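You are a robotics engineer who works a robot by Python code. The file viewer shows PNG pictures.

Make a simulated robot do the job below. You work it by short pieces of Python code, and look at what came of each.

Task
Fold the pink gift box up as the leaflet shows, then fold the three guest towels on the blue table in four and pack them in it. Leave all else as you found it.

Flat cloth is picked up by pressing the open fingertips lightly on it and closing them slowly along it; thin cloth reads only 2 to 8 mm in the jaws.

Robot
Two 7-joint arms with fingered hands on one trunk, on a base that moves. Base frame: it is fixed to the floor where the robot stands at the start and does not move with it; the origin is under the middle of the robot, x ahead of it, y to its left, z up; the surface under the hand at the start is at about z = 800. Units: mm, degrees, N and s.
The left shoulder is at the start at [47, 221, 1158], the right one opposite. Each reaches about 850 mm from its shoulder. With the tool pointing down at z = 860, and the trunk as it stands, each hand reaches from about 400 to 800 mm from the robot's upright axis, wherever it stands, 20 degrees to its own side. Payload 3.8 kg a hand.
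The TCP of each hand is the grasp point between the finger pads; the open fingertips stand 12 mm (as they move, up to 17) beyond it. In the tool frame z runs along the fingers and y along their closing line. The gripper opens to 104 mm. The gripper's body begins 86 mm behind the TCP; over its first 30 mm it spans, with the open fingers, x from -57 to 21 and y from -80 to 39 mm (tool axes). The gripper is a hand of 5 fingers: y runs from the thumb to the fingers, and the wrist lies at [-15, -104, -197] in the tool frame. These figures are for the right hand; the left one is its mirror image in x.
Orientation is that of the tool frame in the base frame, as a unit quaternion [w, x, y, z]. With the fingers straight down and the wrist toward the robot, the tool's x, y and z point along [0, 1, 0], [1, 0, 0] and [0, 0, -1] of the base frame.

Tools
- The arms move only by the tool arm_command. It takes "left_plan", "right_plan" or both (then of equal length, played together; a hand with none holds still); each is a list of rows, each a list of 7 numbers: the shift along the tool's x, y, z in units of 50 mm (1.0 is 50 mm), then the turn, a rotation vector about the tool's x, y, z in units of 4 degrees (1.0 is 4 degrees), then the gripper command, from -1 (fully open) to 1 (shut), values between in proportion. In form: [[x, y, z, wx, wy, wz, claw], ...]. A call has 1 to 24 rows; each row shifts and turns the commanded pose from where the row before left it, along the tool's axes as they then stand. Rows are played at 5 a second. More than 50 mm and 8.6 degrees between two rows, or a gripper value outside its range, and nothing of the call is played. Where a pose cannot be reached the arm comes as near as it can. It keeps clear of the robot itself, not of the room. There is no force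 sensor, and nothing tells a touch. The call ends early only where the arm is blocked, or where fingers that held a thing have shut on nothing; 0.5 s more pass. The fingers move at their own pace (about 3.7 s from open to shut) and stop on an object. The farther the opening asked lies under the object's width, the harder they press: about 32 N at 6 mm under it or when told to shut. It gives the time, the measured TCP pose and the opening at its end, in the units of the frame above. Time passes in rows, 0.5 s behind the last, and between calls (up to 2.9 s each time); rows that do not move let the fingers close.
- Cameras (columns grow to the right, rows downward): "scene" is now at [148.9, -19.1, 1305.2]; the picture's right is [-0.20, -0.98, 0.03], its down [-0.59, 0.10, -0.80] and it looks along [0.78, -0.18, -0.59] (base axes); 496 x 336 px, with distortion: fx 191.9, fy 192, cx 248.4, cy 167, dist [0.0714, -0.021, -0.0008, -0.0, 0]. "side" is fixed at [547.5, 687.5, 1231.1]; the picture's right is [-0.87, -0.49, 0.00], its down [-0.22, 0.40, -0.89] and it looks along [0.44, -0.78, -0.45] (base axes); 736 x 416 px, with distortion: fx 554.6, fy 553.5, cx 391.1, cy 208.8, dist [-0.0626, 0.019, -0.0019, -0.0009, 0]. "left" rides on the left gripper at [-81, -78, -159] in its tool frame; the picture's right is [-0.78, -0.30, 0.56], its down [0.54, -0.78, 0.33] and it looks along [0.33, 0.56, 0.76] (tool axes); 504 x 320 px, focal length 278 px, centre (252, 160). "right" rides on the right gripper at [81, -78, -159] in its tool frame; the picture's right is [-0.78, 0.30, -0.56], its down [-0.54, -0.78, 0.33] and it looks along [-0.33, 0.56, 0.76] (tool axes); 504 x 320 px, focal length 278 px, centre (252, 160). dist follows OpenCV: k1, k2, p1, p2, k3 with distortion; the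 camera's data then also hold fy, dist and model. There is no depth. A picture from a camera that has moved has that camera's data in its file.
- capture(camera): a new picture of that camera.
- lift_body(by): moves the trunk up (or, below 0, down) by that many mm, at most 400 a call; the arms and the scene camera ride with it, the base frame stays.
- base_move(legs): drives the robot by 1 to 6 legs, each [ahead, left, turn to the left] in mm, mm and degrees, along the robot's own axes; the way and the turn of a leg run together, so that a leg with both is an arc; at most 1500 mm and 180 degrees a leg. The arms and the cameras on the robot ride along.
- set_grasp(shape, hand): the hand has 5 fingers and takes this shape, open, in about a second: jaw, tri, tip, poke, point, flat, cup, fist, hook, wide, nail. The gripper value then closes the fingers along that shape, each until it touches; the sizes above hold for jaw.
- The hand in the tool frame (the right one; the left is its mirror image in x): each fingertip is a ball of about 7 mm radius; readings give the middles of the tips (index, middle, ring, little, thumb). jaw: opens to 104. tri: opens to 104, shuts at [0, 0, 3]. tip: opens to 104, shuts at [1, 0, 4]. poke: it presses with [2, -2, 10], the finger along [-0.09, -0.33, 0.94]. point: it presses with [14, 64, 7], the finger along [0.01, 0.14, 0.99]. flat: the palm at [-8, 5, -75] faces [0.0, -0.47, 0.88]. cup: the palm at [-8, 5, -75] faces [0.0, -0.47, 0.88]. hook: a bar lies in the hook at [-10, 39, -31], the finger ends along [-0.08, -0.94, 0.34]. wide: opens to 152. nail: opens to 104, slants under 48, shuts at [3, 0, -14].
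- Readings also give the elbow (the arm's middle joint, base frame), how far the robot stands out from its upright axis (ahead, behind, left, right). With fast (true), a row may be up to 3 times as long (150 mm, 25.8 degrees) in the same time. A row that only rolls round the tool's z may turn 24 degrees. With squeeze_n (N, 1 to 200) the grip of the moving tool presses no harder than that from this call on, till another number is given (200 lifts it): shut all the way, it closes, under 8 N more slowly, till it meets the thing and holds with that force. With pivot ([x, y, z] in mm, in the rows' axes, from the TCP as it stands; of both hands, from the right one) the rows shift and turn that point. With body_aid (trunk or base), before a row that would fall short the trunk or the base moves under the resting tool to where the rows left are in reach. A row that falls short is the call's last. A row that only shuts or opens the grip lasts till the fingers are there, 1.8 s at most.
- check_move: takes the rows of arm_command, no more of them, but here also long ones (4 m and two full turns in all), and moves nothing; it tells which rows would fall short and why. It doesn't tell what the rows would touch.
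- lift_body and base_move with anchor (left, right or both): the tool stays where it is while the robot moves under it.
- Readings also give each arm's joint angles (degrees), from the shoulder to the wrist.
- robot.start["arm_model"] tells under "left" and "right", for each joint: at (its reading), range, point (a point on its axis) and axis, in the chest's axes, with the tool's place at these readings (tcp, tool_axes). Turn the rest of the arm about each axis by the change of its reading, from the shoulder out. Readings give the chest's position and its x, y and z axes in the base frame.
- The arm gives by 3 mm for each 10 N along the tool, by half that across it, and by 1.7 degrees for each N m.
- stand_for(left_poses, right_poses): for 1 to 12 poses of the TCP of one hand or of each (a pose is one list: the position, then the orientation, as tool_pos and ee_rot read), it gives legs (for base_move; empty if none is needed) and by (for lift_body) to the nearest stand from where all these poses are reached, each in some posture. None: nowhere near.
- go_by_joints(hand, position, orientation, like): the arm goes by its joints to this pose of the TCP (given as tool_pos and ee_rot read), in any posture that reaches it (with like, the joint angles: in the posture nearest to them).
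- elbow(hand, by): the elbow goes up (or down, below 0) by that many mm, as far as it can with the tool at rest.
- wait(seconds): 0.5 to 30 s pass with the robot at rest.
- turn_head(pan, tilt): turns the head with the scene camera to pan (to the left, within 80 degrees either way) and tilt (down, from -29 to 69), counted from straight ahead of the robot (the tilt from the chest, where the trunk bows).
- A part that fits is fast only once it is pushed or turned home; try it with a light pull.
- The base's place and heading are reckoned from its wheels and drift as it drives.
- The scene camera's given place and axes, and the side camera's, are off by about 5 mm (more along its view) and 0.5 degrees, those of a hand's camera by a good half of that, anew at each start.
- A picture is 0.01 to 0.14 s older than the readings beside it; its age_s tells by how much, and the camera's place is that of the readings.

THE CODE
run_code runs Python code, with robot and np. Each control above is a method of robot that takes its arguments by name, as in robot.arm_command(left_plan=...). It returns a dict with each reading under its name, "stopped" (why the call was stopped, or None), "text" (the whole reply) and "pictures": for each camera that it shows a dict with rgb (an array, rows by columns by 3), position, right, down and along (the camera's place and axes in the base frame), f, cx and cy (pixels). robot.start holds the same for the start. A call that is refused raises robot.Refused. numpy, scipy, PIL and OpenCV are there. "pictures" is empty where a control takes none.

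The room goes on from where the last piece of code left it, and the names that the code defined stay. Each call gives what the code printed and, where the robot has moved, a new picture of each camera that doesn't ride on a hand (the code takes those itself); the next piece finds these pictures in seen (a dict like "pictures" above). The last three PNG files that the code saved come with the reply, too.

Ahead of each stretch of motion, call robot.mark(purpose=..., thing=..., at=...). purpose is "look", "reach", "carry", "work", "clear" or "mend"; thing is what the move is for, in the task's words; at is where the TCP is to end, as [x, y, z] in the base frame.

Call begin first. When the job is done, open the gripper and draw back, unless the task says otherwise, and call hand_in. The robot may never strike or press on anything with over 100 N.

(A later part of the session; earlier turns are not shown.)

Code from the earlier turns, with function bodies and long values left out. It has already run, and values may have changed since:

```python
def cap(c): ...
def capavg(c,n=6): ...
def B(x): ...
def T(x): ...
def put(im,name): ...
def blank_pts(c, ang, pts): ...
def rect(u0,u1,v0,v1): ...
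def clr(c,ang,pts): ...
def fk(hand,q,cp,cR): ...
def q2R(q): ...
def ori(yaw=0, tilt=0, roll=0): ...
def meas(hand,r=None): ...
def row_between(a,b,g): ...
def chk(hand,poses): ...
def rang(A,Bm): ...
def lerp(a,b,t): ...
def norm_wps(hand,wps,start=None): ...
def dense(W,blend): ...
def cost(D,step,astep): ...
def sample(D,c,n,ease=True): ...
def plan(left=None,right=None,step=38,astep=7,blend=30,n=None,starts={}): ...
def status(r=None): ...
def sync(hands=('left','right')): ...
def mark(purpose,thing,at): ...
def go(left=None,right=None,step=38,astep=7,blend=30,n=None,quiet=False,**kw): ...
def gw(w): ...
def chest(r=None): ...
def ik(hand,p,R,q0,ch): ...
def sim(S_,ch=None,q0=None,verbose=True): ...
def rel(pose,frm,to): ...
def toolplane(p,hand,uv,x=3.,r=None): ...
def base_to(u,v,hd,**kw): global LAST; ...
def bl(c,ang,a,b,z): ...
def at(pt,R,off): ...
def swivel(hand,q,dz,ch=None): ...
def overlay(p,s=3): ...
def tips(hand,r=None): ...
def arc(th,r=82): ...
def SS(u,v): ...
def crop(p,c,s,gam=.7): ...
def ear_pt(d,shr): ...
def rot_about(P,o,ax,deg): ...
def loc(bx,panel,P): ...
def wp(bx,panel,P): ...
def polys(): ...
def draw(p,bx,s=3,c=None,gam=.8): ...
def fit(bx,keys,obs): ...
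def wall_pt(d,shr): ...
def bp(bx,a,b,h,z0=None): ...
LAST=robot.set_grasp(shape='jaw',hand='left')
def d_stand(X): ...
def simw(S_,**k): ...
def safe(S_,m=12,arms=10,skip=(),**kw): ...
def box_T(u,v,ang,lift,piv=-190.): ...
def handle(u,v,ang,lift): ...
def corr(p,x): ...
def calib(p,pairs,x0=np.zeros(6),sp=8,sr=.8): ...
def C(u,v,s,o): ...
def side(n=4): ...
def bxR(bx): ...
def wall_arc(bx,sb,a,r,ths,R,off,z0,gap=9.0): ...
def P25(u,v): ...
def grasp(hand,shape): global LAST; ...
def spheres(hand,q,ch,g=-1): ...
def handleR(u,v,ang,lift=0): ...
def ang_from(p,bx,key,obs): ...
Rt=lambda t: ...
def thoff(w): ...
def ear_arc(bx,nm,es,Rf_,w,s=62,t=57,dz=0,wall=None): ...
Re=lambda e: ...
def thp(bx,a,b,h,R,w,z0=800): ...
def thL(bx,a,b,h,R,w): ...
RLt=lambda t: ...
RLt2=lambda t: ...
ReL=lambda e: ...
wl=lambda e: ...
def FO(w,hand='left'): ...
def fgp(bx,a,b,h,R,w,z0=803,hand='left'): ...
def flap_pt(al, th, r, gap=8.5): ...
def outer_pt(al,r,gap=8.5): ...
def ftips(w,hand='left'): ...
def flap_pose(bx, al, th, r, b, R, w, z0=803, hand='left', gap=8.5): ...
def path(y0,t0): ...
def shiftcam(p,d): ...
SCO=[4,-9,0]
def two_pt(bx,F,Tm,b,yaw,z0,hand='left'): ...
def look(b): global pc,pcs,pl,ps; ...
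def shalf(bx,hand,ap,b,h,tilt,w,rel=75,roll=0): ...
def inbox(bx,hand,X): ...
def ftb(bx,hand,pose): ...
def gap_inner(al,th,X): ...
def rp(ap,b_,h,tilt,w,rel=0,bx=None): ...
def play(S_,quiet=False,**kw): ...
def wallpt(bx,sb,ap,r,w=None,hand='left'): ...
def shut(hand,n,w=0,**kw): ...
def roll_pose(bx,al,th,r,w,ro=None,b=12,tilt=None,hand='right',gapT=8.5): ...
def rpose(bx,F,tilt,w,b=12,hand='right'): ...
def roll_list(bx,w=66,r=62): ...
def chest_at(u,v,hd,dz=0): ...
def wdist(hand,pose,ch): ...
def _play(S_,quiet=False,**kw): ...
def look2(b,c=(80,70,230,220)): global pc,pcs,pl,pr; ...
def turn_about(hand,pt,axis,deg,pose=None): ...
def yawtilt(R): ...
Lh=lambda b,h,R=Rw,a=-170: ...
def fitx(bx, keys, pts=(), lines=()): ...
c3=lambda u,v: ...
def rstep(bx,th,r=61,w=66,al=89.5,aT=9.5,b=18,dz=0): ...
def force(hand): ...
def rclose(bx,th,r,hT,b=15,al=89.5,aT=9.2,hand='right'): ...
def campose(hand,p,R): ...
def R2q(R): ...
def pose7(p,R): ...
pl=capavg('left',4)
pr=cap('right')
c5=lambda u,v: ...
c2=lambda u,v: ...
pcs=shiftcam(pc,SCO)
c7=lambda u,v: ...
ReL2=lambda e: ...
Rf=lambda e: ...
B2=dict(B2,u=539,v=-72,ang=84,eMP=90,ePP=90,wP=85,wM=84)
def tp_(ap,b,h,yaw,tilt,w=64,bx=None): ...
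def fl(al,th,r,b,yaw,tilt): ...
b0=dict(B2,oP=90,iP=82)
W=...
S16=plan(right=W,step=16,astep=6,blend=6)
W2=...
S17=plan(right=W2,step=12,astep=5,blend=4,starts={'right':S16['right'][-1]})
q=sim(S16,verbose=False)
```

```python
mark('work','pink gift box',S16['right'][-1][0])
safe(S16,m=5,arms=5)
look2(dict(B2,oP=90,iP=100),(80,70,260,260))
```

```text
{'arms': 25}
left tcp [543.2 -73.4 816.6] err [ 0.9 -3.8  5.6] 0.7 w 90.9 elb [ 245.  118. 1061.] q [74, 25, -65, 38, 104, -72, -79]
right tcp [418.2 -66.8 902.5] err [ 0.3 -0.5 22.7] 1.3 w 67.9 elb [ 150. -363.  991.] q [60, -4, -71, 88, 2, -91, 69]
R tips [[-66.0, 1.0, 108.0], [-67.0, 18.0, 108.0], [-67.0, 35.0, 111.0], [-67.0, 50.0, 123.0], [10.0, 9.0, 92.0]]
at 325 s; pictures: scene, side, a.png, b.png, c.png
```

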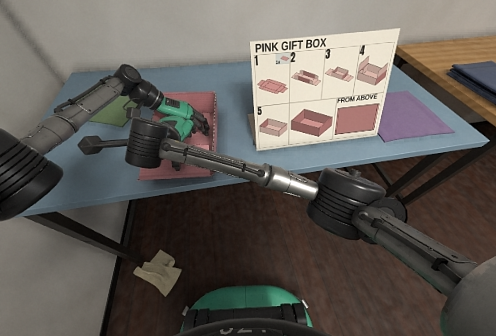

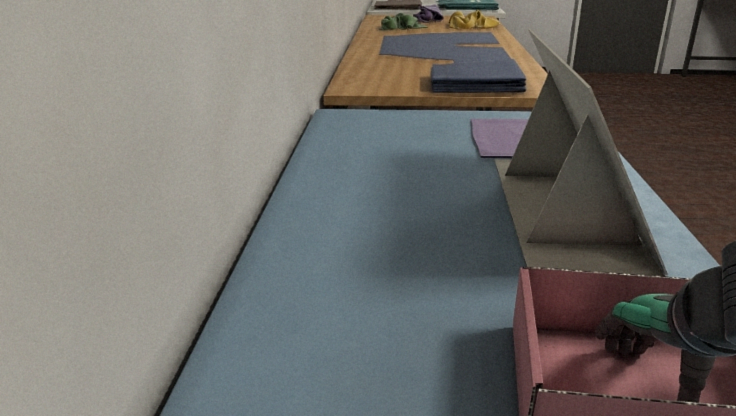

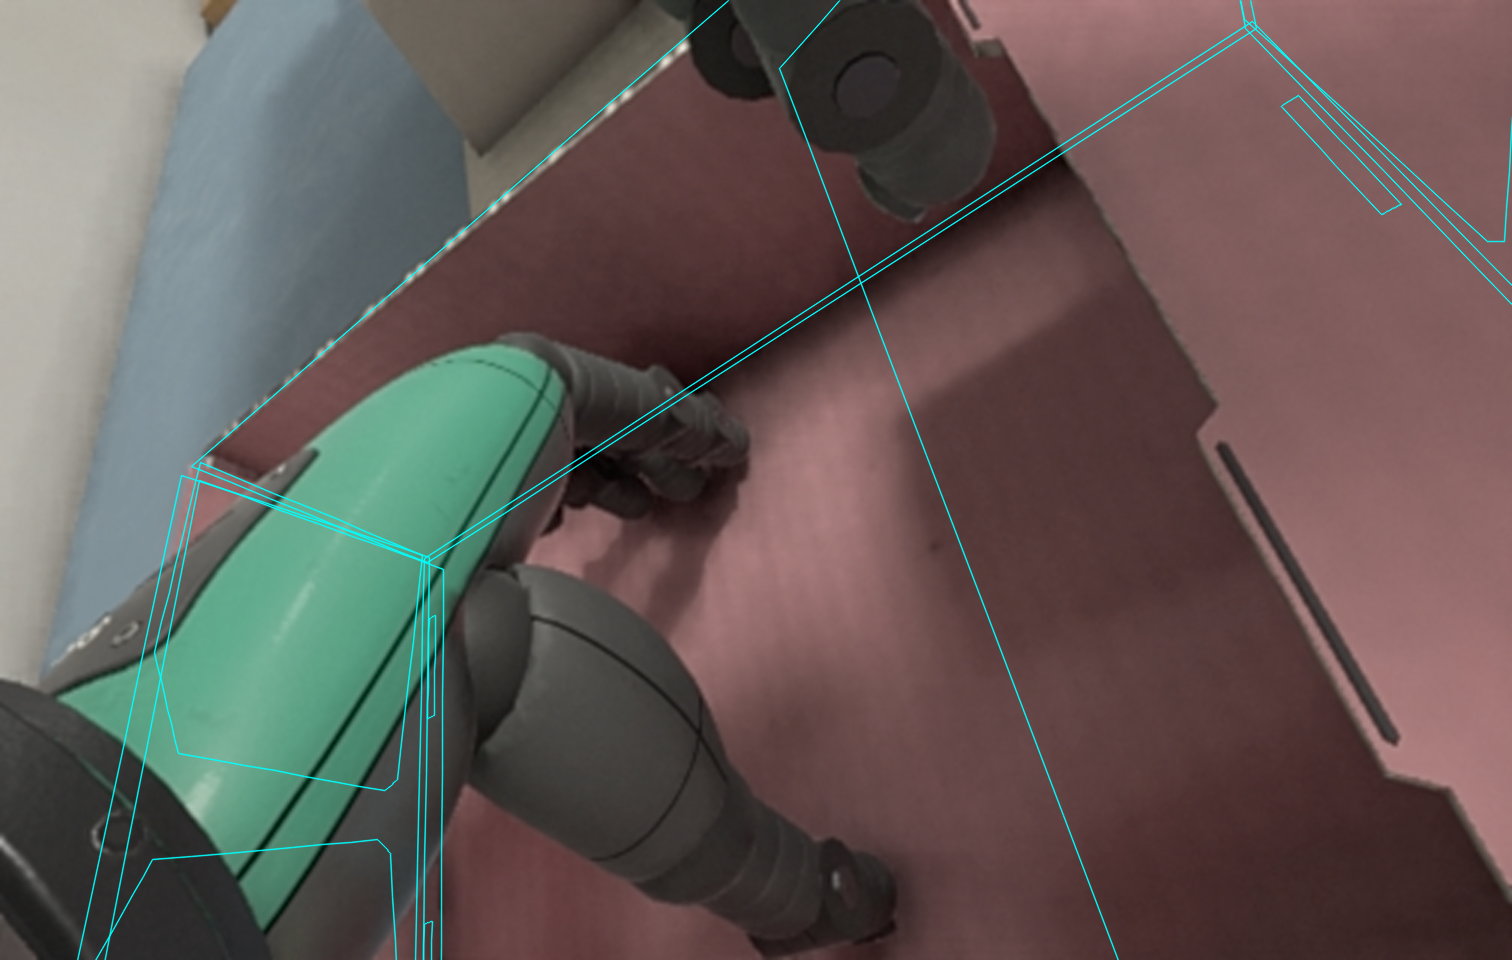

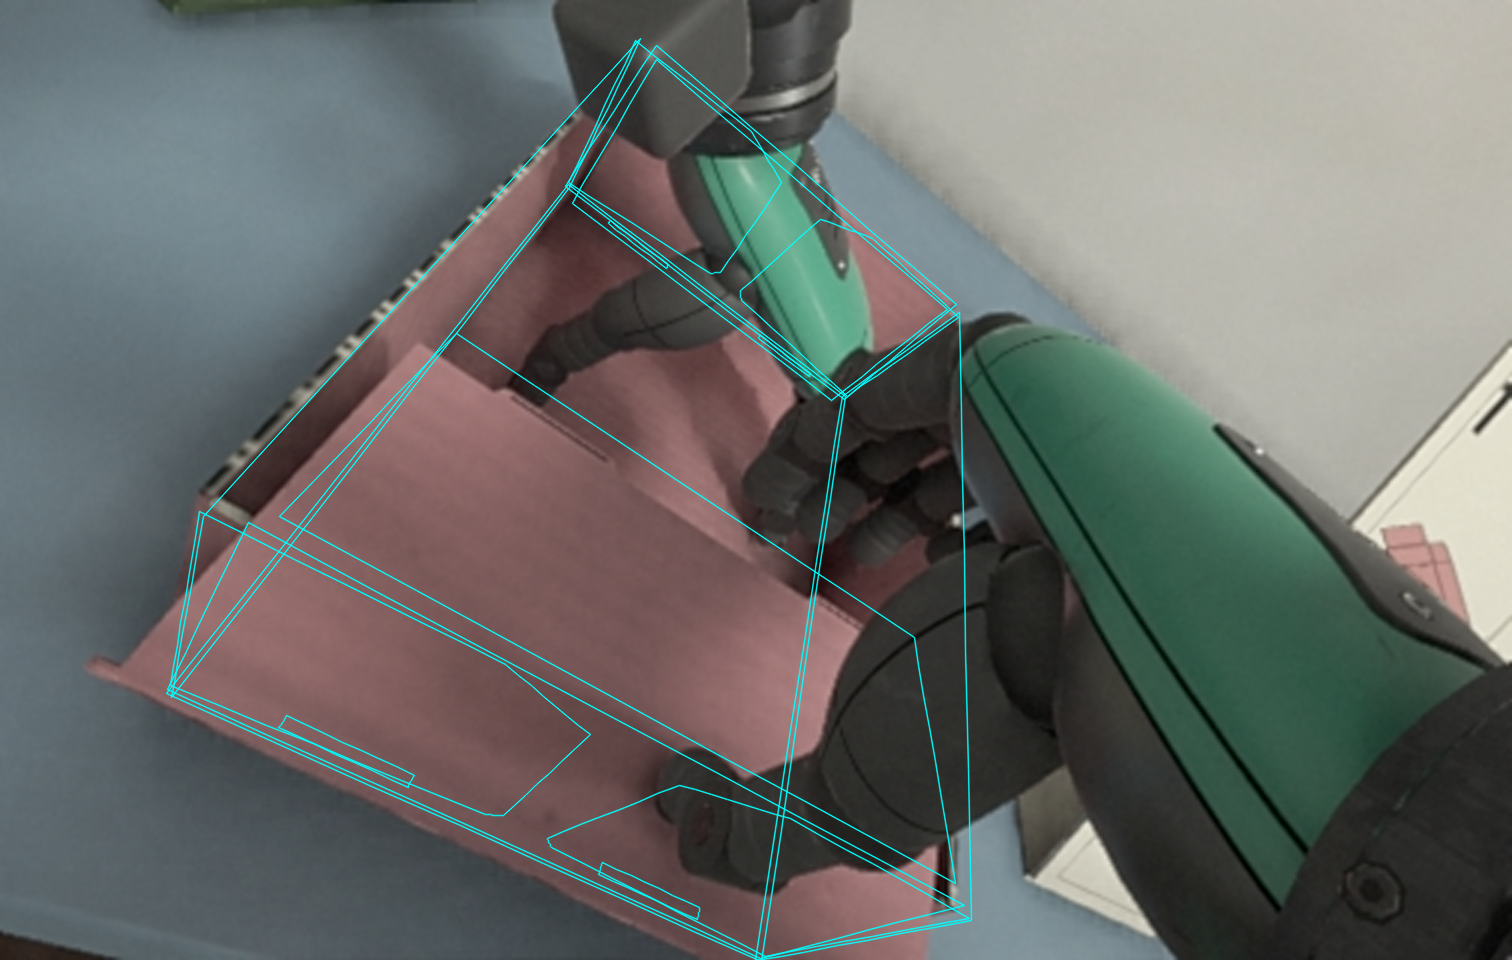

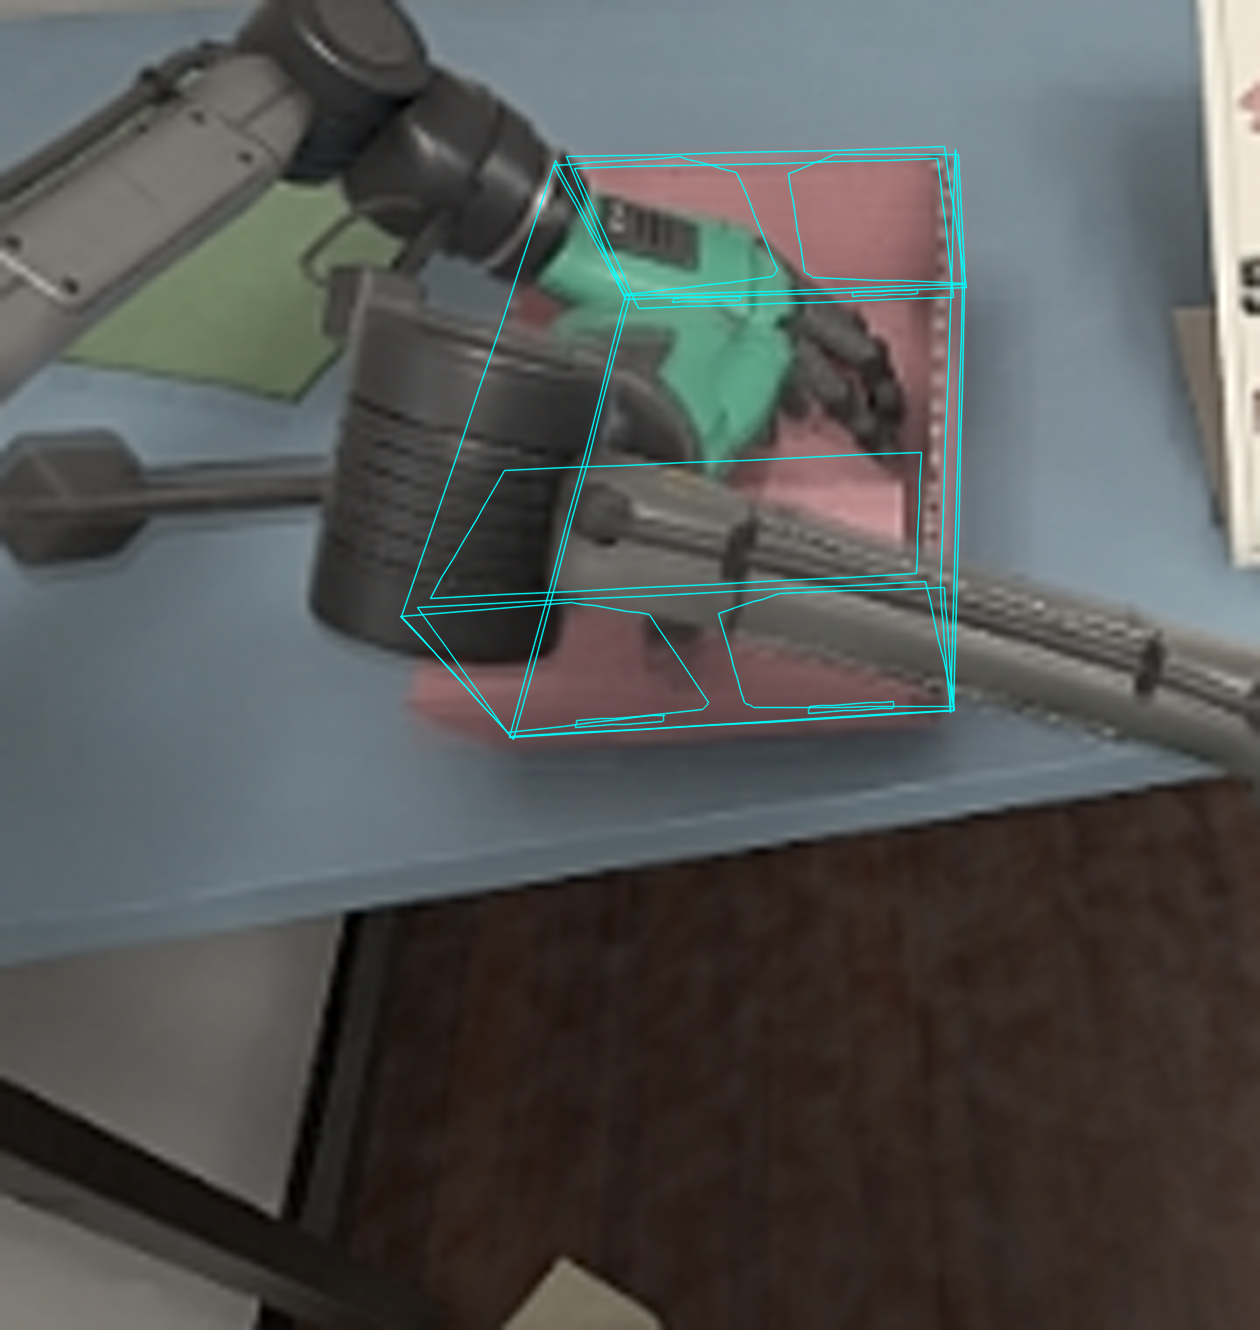

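```python
b0=dict(B2,oP=65,iP=110)
U=lambda x:np.array(x)/3-.33
bb=fitx(b0,['oP','iP','u','v'],pts=[(pr,'iP',(321,-87.5),U([415,345])),(pr,'oP',(229.5,-93),U([88,664])),(pr,'wM',(145,-175),U([202,490]))],lines=[(pl,'iP',(321,-86),(321,86),U([[1000,45],[1217,405],[1450,790],[1512,890]])),(pr,'oP',(229.5,-93),(229.5,93),U([[300,775],[700,950]]))])
put(draw(pr,bb,3),'b.png'); put(draw(pl,bb,3),'a.png')
print(inbox(bb,'right',tips('right')).round().tolist())
for r in (0,20,25,30,61,85): print(r,flap_pt(bb['oP'],bb['iP'],r).round(1))
print(LAST['text'][:900])
```

```text
{'oP': 66.3, 'iP': 106.6, 'u': 540.9, 'v': -68.8} res px [-2.2 -0.3  2.1  5.  -0.7 -0.5  3.6  1.2 -1.1 -1.3  1.1  0.4]
[[-64.0, 5.0, 108.0], [-65.0, 21.0, 108.0], [-66.0, 38.0, 111.0], [-65.0, 53.0, 123.0], [11.0, 12.0, 92.0]]
0 [29.9 91.5]
20 [10. 94.]
25 [ 5.  94.6]
30 [ 0.1 95.2]
61 [-30.7  99.1]
85 [-54.5 102. ]
clock: 325.0
left_tool_pos: [515.7, 185.7, 816.6]
left_ee_rot: [0.013, 0.971, 0.239, 0.006]
left_width: 90.9
left_shape: jaw
left_fingertips: [[-6.4, 58.0, 2.2], [11.0, 59.0, 2.8], [26.8, 59.9, 0.1], [42.6, 57.0, -18.5], [0.0, -56.4, 0.8]]
left_joint angles: [74.5, 24.6, -64.7, 38.2, 103.6, -72.4, -79.4]
left_elbow: [163.0, 218.0, 1060.8]
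right_tool_pos: [401.8, 133.8, 902.5]
right_ee_rot: [0.063, 0.556, 0.823, 0.102]
right_width: 67.9
right_shape: jaw
right_fingertips: [[5.7, 38.8, 3.7], [-10.8, 39.9, 3.8], [-27.7, 40.6, 0.6], [-42.7, 43.2, -11.6], [-1.1, -38.2, 0.6]]
right_joint angles: [60.4, -4.2, -70.8, 88.4, 1.8, -90.8, 69.3]
right_elbow: [300.9, -253.1, 991.1]
right joints allow a turn about the tool's z of: [40.0, -150.0]
trunk travel left (down, up): [-235.0, 222.0]
robot x, y, heading: [-26.4, -184.4, 19.1]
stands out: [700.0, 370.0, 380.0, 330.0]
chest position: [-19.1, -184.0
at 325 s; pictures: b.png, a.png
```

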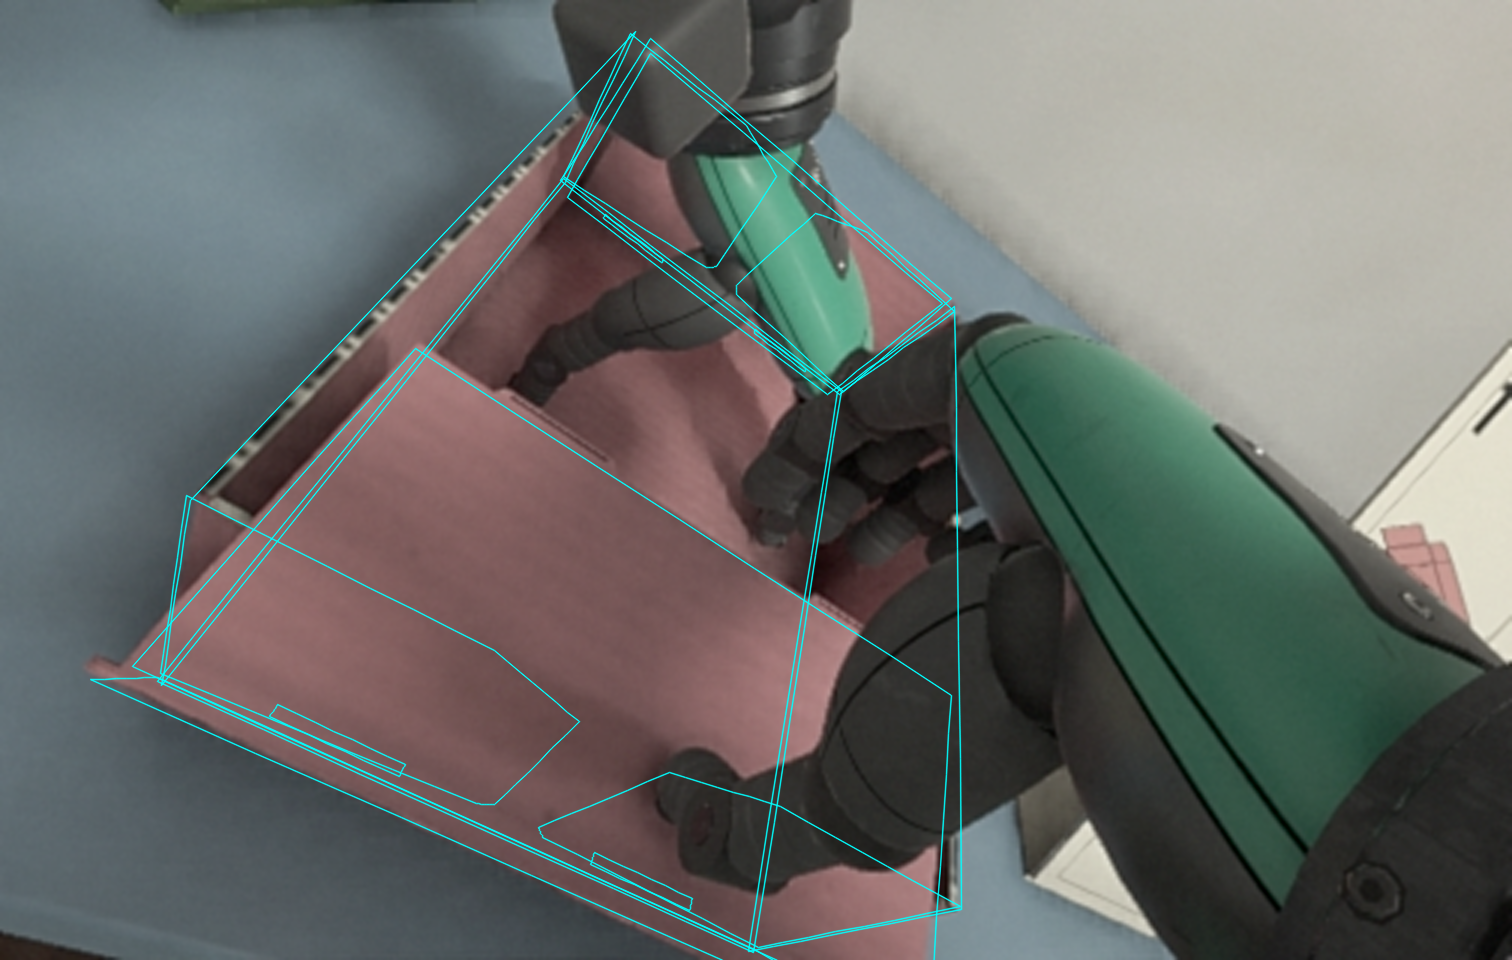

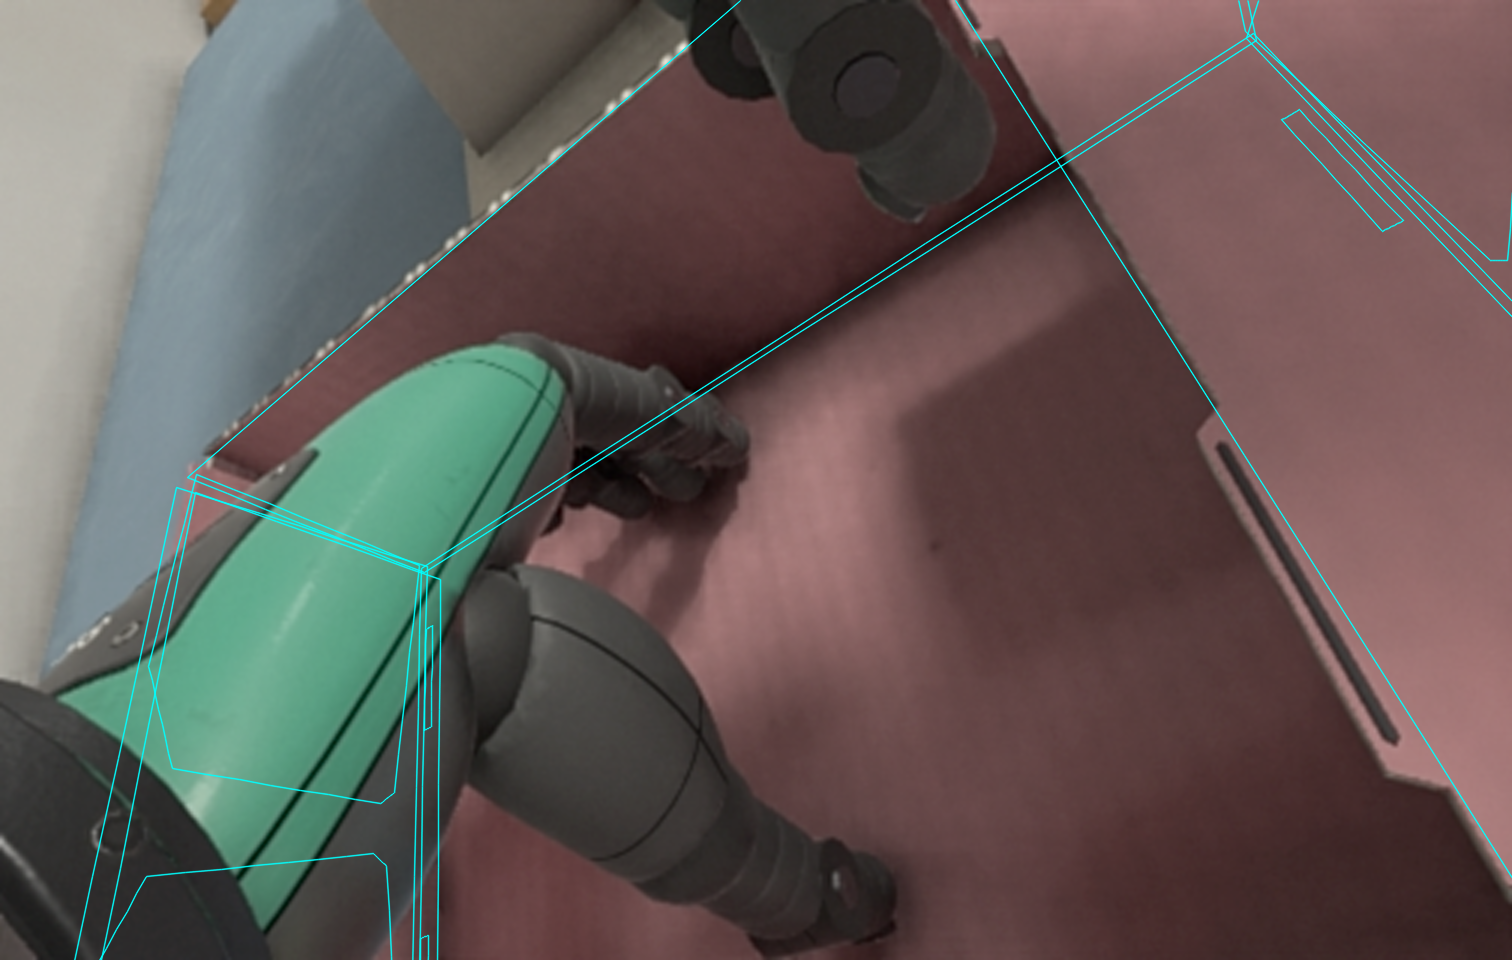

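```python
F0=np.array([-37.,100.5])
SA=plan(right=[tp_(11,8,77,-6,15,62)],n=1)
S1=plan(right=[tp_(10.5,8,79,-6,12,32)],n=6,starts={'right':SA['right'][-1]})
S2=plan(right=[rpose(B2,F0,5,32,18)],n=2,starts={'right':S1['right'][-1]})
S3=plan(right=[rpose(B2,F0,4,60,18),rpose(B2,F0,10,78,18)],n=9,blend=5,starts={'right':S2['right'][-1]})
S18={'right':SA['right']+S1['right']+[S1['right'][-1]]+S2['right']+S3['right']}
for ps in S18['right']:
    t=ftb(B2,'right',ps); print('  thumb',t[-1].round(),'mid',t[1].round(),'yt',np.round(yawtilt(ps[1])), 'w',round((1-ps[2])*52))
print(chk('right',S18['right'])[:300]); sim(S18)
print(flap_pt(69,101,65),outer_pt(69,68))
```

```text
thumb [11.  8. 77.] mid [-63.  19.  96.] yt [-6. 15.] w 62
  thumb [11.  8. 77.] mid [-60.  19.  94.] yt [-6. 15.] w 58
  thumb [11.  8. 78.] mid [-54.  19.  93.] yt [-6. 14.] w 52
  thumb [11.  8. 78.] mid [-49.  19.  91.] yt [-6. 13.] w 46
  thumb [11.  8. 79.] mid [-43.  19.  89.] yt [-6. 13.] w 40
  thumb [11.  8. 79.] mid [-38.  19.  88.] yt [-6. 12.] w 35
  thumb [10.  8. 79.] mid [-35.  19.  87.] yt [-6. 12.] w 32
  thumb [10.  8. 79.] mid [-35.  19.  87.] yt [-6. 12.] w 32
  thumb [10.  8. 88.] mid [-36.  18.  94.] yt [-6.  8.] w 32
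  thumb [10.  7. 98.] mid [-37.  18. 100.] yt [-6.  5.] w 32
  thumb [13.  7. 98.] mid [-37.  18. 101.] yt [-6.  5.] w 35
  thumb [19.  7. 97.] mid [-37.  18. 101.] yt [-6.  5.] w 41
  thumb [25.  7. 97.] mid [-37.  18. 101.] yt [-6.  4.] w 47
  thumb [30.  7. 97.] mid [-37.  18. 101.] yt [-6.  4.] w 53
  thumb [36.  7. 96.] mid [-37.  18. 100.] yt [-6.  5.] w 59
  thumb [42.  7. 94.] mid [-37.  18. 100.] yt [-6.  6.] w 65
  thumb [47.  7. 90.] mid [-37.  18. 100.] yt [-6.  8.] w 70
  thumb [52.  7. 87.] mid [-37.  18. 100.] yt [-6.  9.] w 75
  thumb [54.  7. 86.] mid [-37.  18. 100.] yt [-6. 10.] w 78
every row is in reach
right fingertips at the last pose, as now bent (base frame): [[402.0, 141.0, 900.0], [410.0, 126.0, 900.0], [416.0, 111.0, 903.0], [422.0, 96.0, 916.0], [332.0, 106.0, 887.0]]
19 rows {'right ik': (0, 18, ''), 'right stand': (167, 0, 'fing'), 'right table': (153, 6, 'knuck'), 'right wall': (414, 18, 'cam'), 'arms': (16, 18, 'upper/cam')}
   right [ 58.  -4. -71.  93.   3. -97.  70.] elbow [ 141. -363.  984.]
[-37.26889503 104.20764778] [32.30445419 61.93734143]
at 328 s; pictures: scene, side
```

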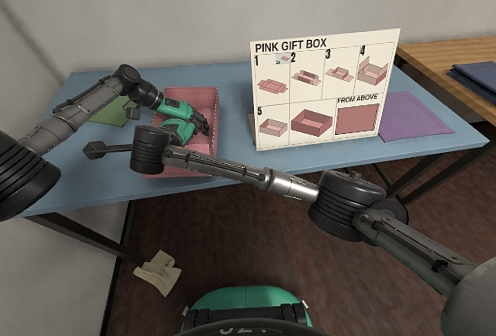

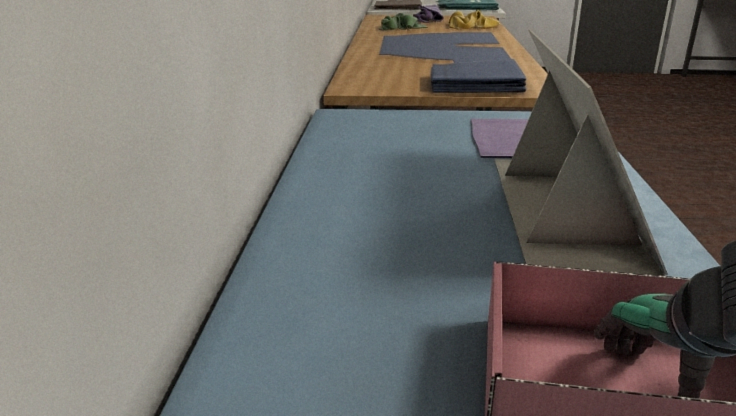

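```python
pl=cap('left'); pr=cap('right'); pc=capavg('scene',4); pcs=shiftcam(pc,SCO)
r=robot.capture(camera='right'); print(r['text'][:1200])
b=dict(B2,oP=80,iP=100)
put(draw(pl,b,3),'a.png'); put(draw(pr,b,3),'b.png'); put(draw(pcs,b,7,(80,70,260,220)),'c.png')
```

```text
taken
at 331 s; pictures: a.png, b.png, c.png
```

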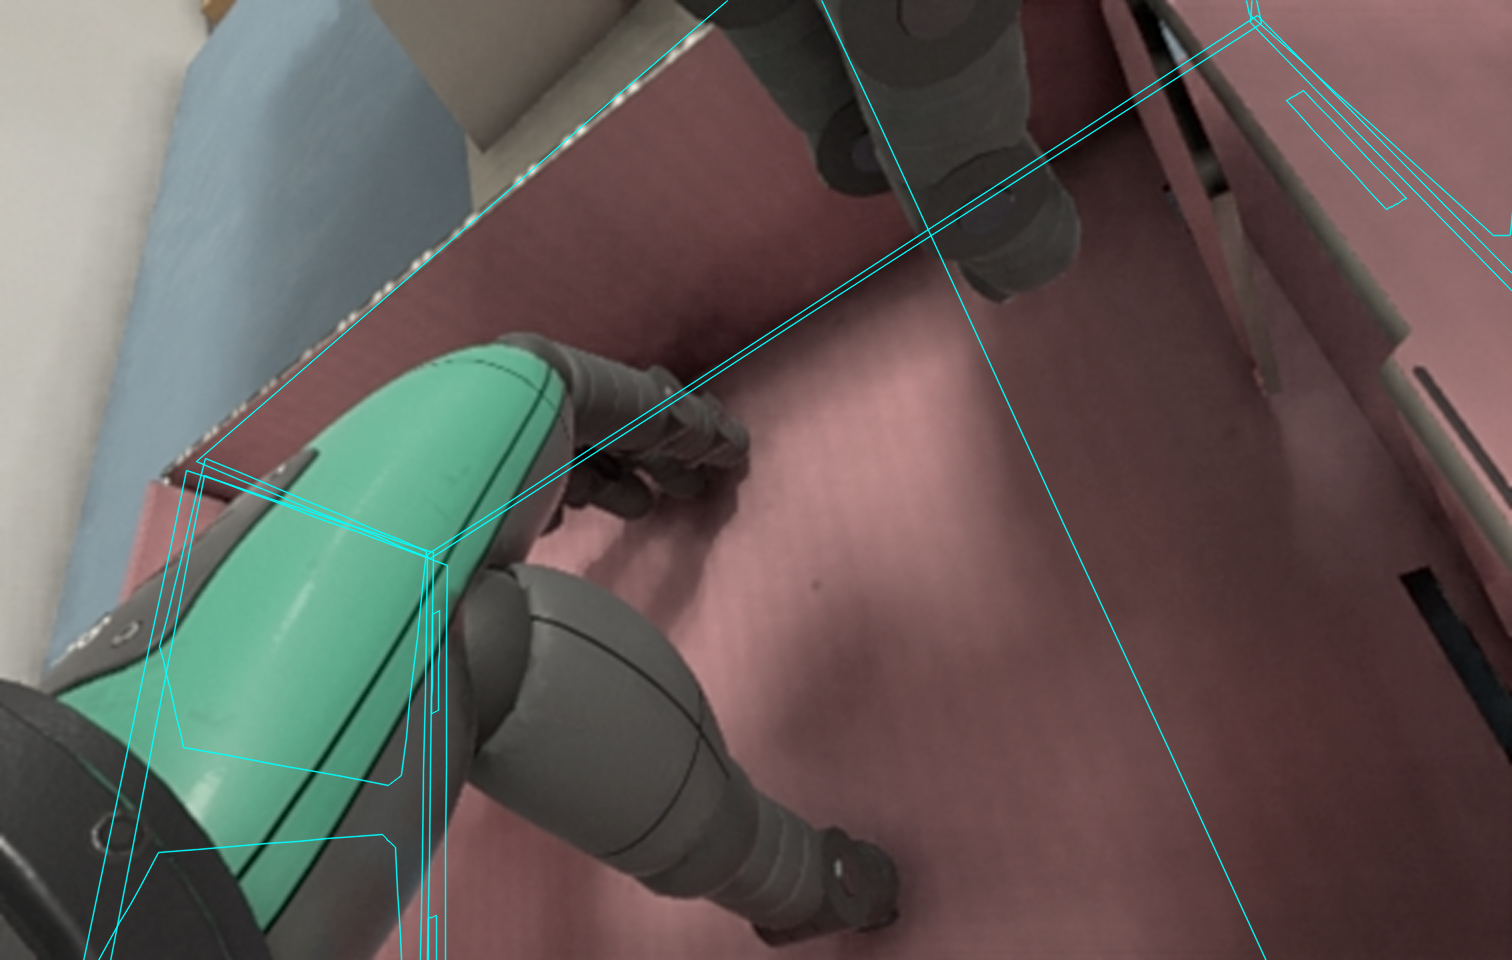

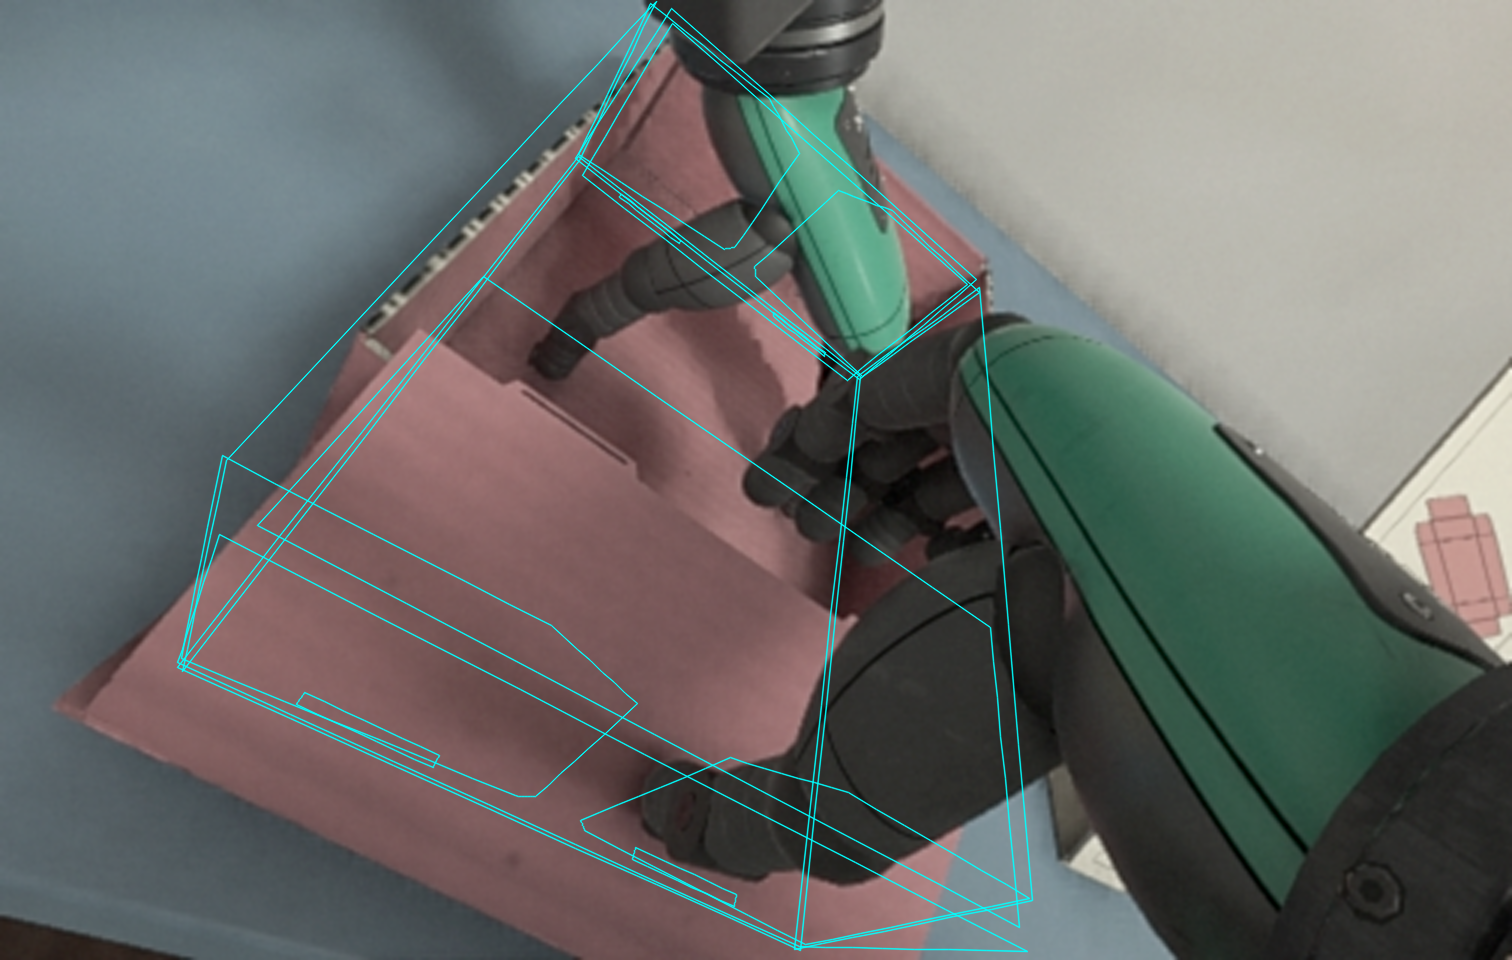

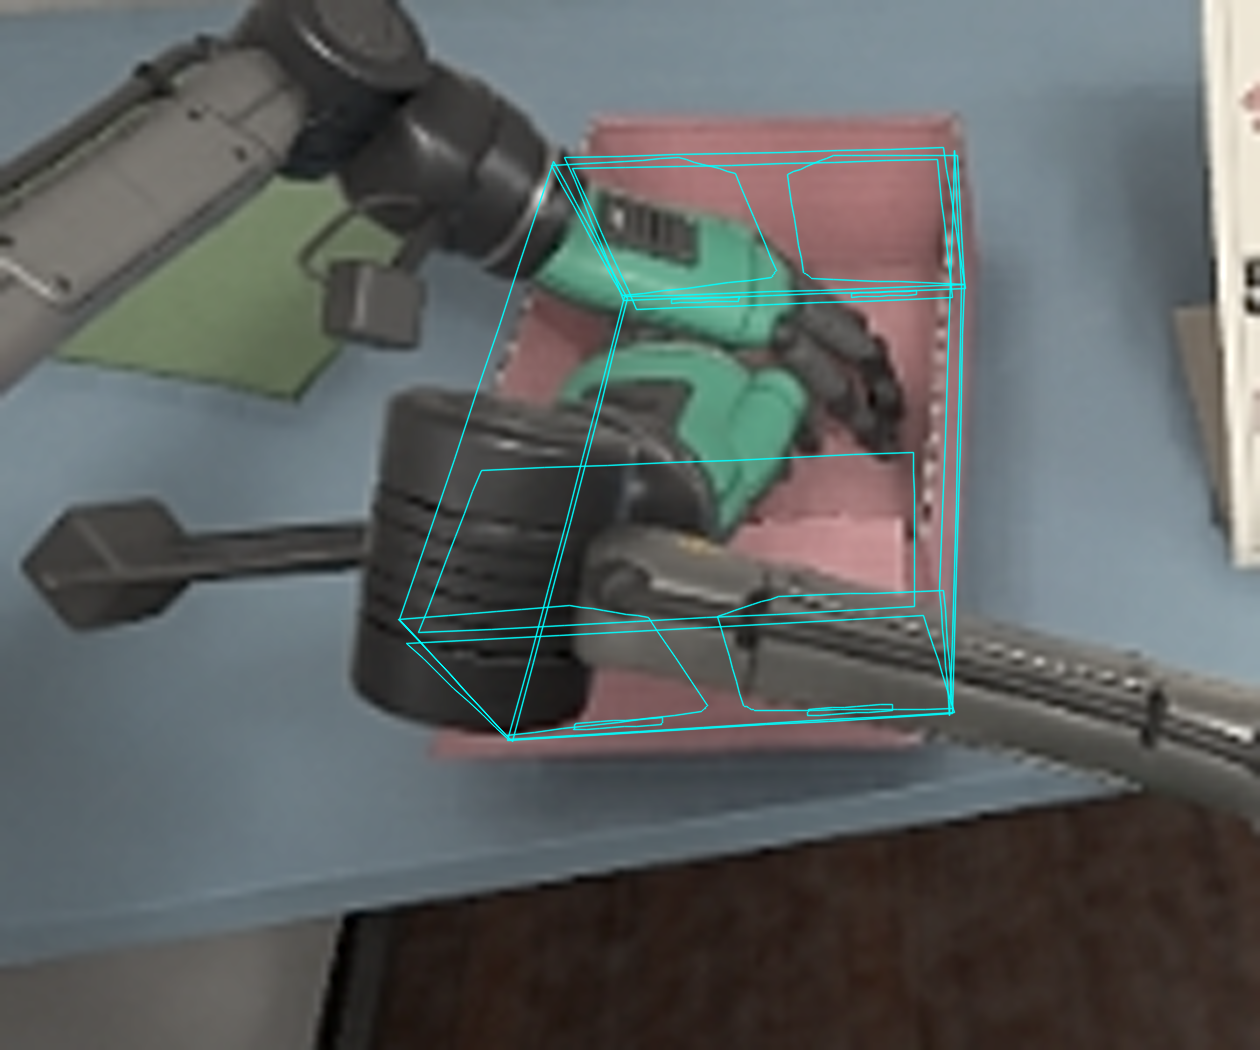

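```python
LAST=robot.wait(seconds=0.5); status()
pl=cap('left'); pr=cap('right'); pc=capavg('scene',4); pcs=shiftcam(pc,SCO)
V=lambda x:np.array(x)/7+[80,70]-.43
b0=dict(B2,u=575,oP=43,iP=115)
bb=fitx(b0,['oP','iP','u','v','ang','wM','wP'],pts=[(pr,'iP',(321,-87.5),U([420,330])),(pr,'oP',(229.5,-93),U([55,705])),(pr,'wM',(145,-175),U([363,332])),(pr,'wP',(-145,175),U([988,262])),(pl,'wP',(-145,175),U([165,478])),(pcs,'wP',(-145,175),V([960,118])),(pcs,'wM',(-145,-175),V([588,120])),(pcs,'oP',(229.5,-93),V([430,752])),(pl,'b',(141,-30.5),U([1400,577]))],lines=[(pl,'iP',(321,-86),(321,86),U([[1170,5],[1410,330]])),(pr,'oP',(229.5,-93),(229.5,93),U([[200,778],[580,955]])),(pl,'wP',(145,175),(-145,175),U([[705,30],[345,322]]))])
put(draw(pr,bb,3),'b.png'); put(draw(pl,bb,3),'a.png'); put(draw(pcs,bb,7,(80,70,260,220)),'c.png')
print(inbox(bb,'right',tips('right')).round().tolist()); print(inbox(bb,'left',tips('left')).round().tolist())
for r in (0,20,25,30,61,85): print(r,flap_pt(bb['oP'],bb['iP'],r).round(1))
```

```text
left tcp [544.  -72.  817.1] err [ 1.8 -2.4  6.1] 0.6 w 91.8 elb [ 245.  121. 1062.] q [75, 25, -65, 39, 103, -72, -79]
right tcp [416.6 -64.5 883. ] err [-1.3  1.9  3.2] 0.7 w 68.8 elb [ 146. -363.  985.] q [59, -4, -73, 88, 0, -90, 71]
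{'oP': 32.3, 'iP': 121.0, 'u': 570.1, 'v': -78.7, 'ang': 81.1, 'wM': 88.1, 'wP': 87.6} res px [-4.4  0.1  0.3  0.1 -1.1  1.7 -0.4  3.6 -2.3 -0.1  1.2  0.8  1.6  0.3
 -1.4 -1.  -0.7 -0.2  0.2 -0.2  0.8 -0.1  0.1  0.6]
[[-32.0, 2.0, 88.0], [-34.0, 19.0, 88.0], [-35.0, 36.0, 92.0], [-35.0, 51.0, 104.0], [45.0, 11.0, 69.0]]
[[-124.0, 56.0, 13.0], [-142.0, 54.0, 11.0], [-157.0, 52.0, 15.0], [-172.0, 47.0, 34.0], [-112.0, -56.0, 10.0]]
0 [72.3 60.6]
20 [54.4 69.6]
25 [50.  71.9]
30 [45.5 74.1]
61 [17.8 88. ]
85 [-3.6 98.8]
at 334 s; pictures: scene, side, b.png, a.png, c.png
```

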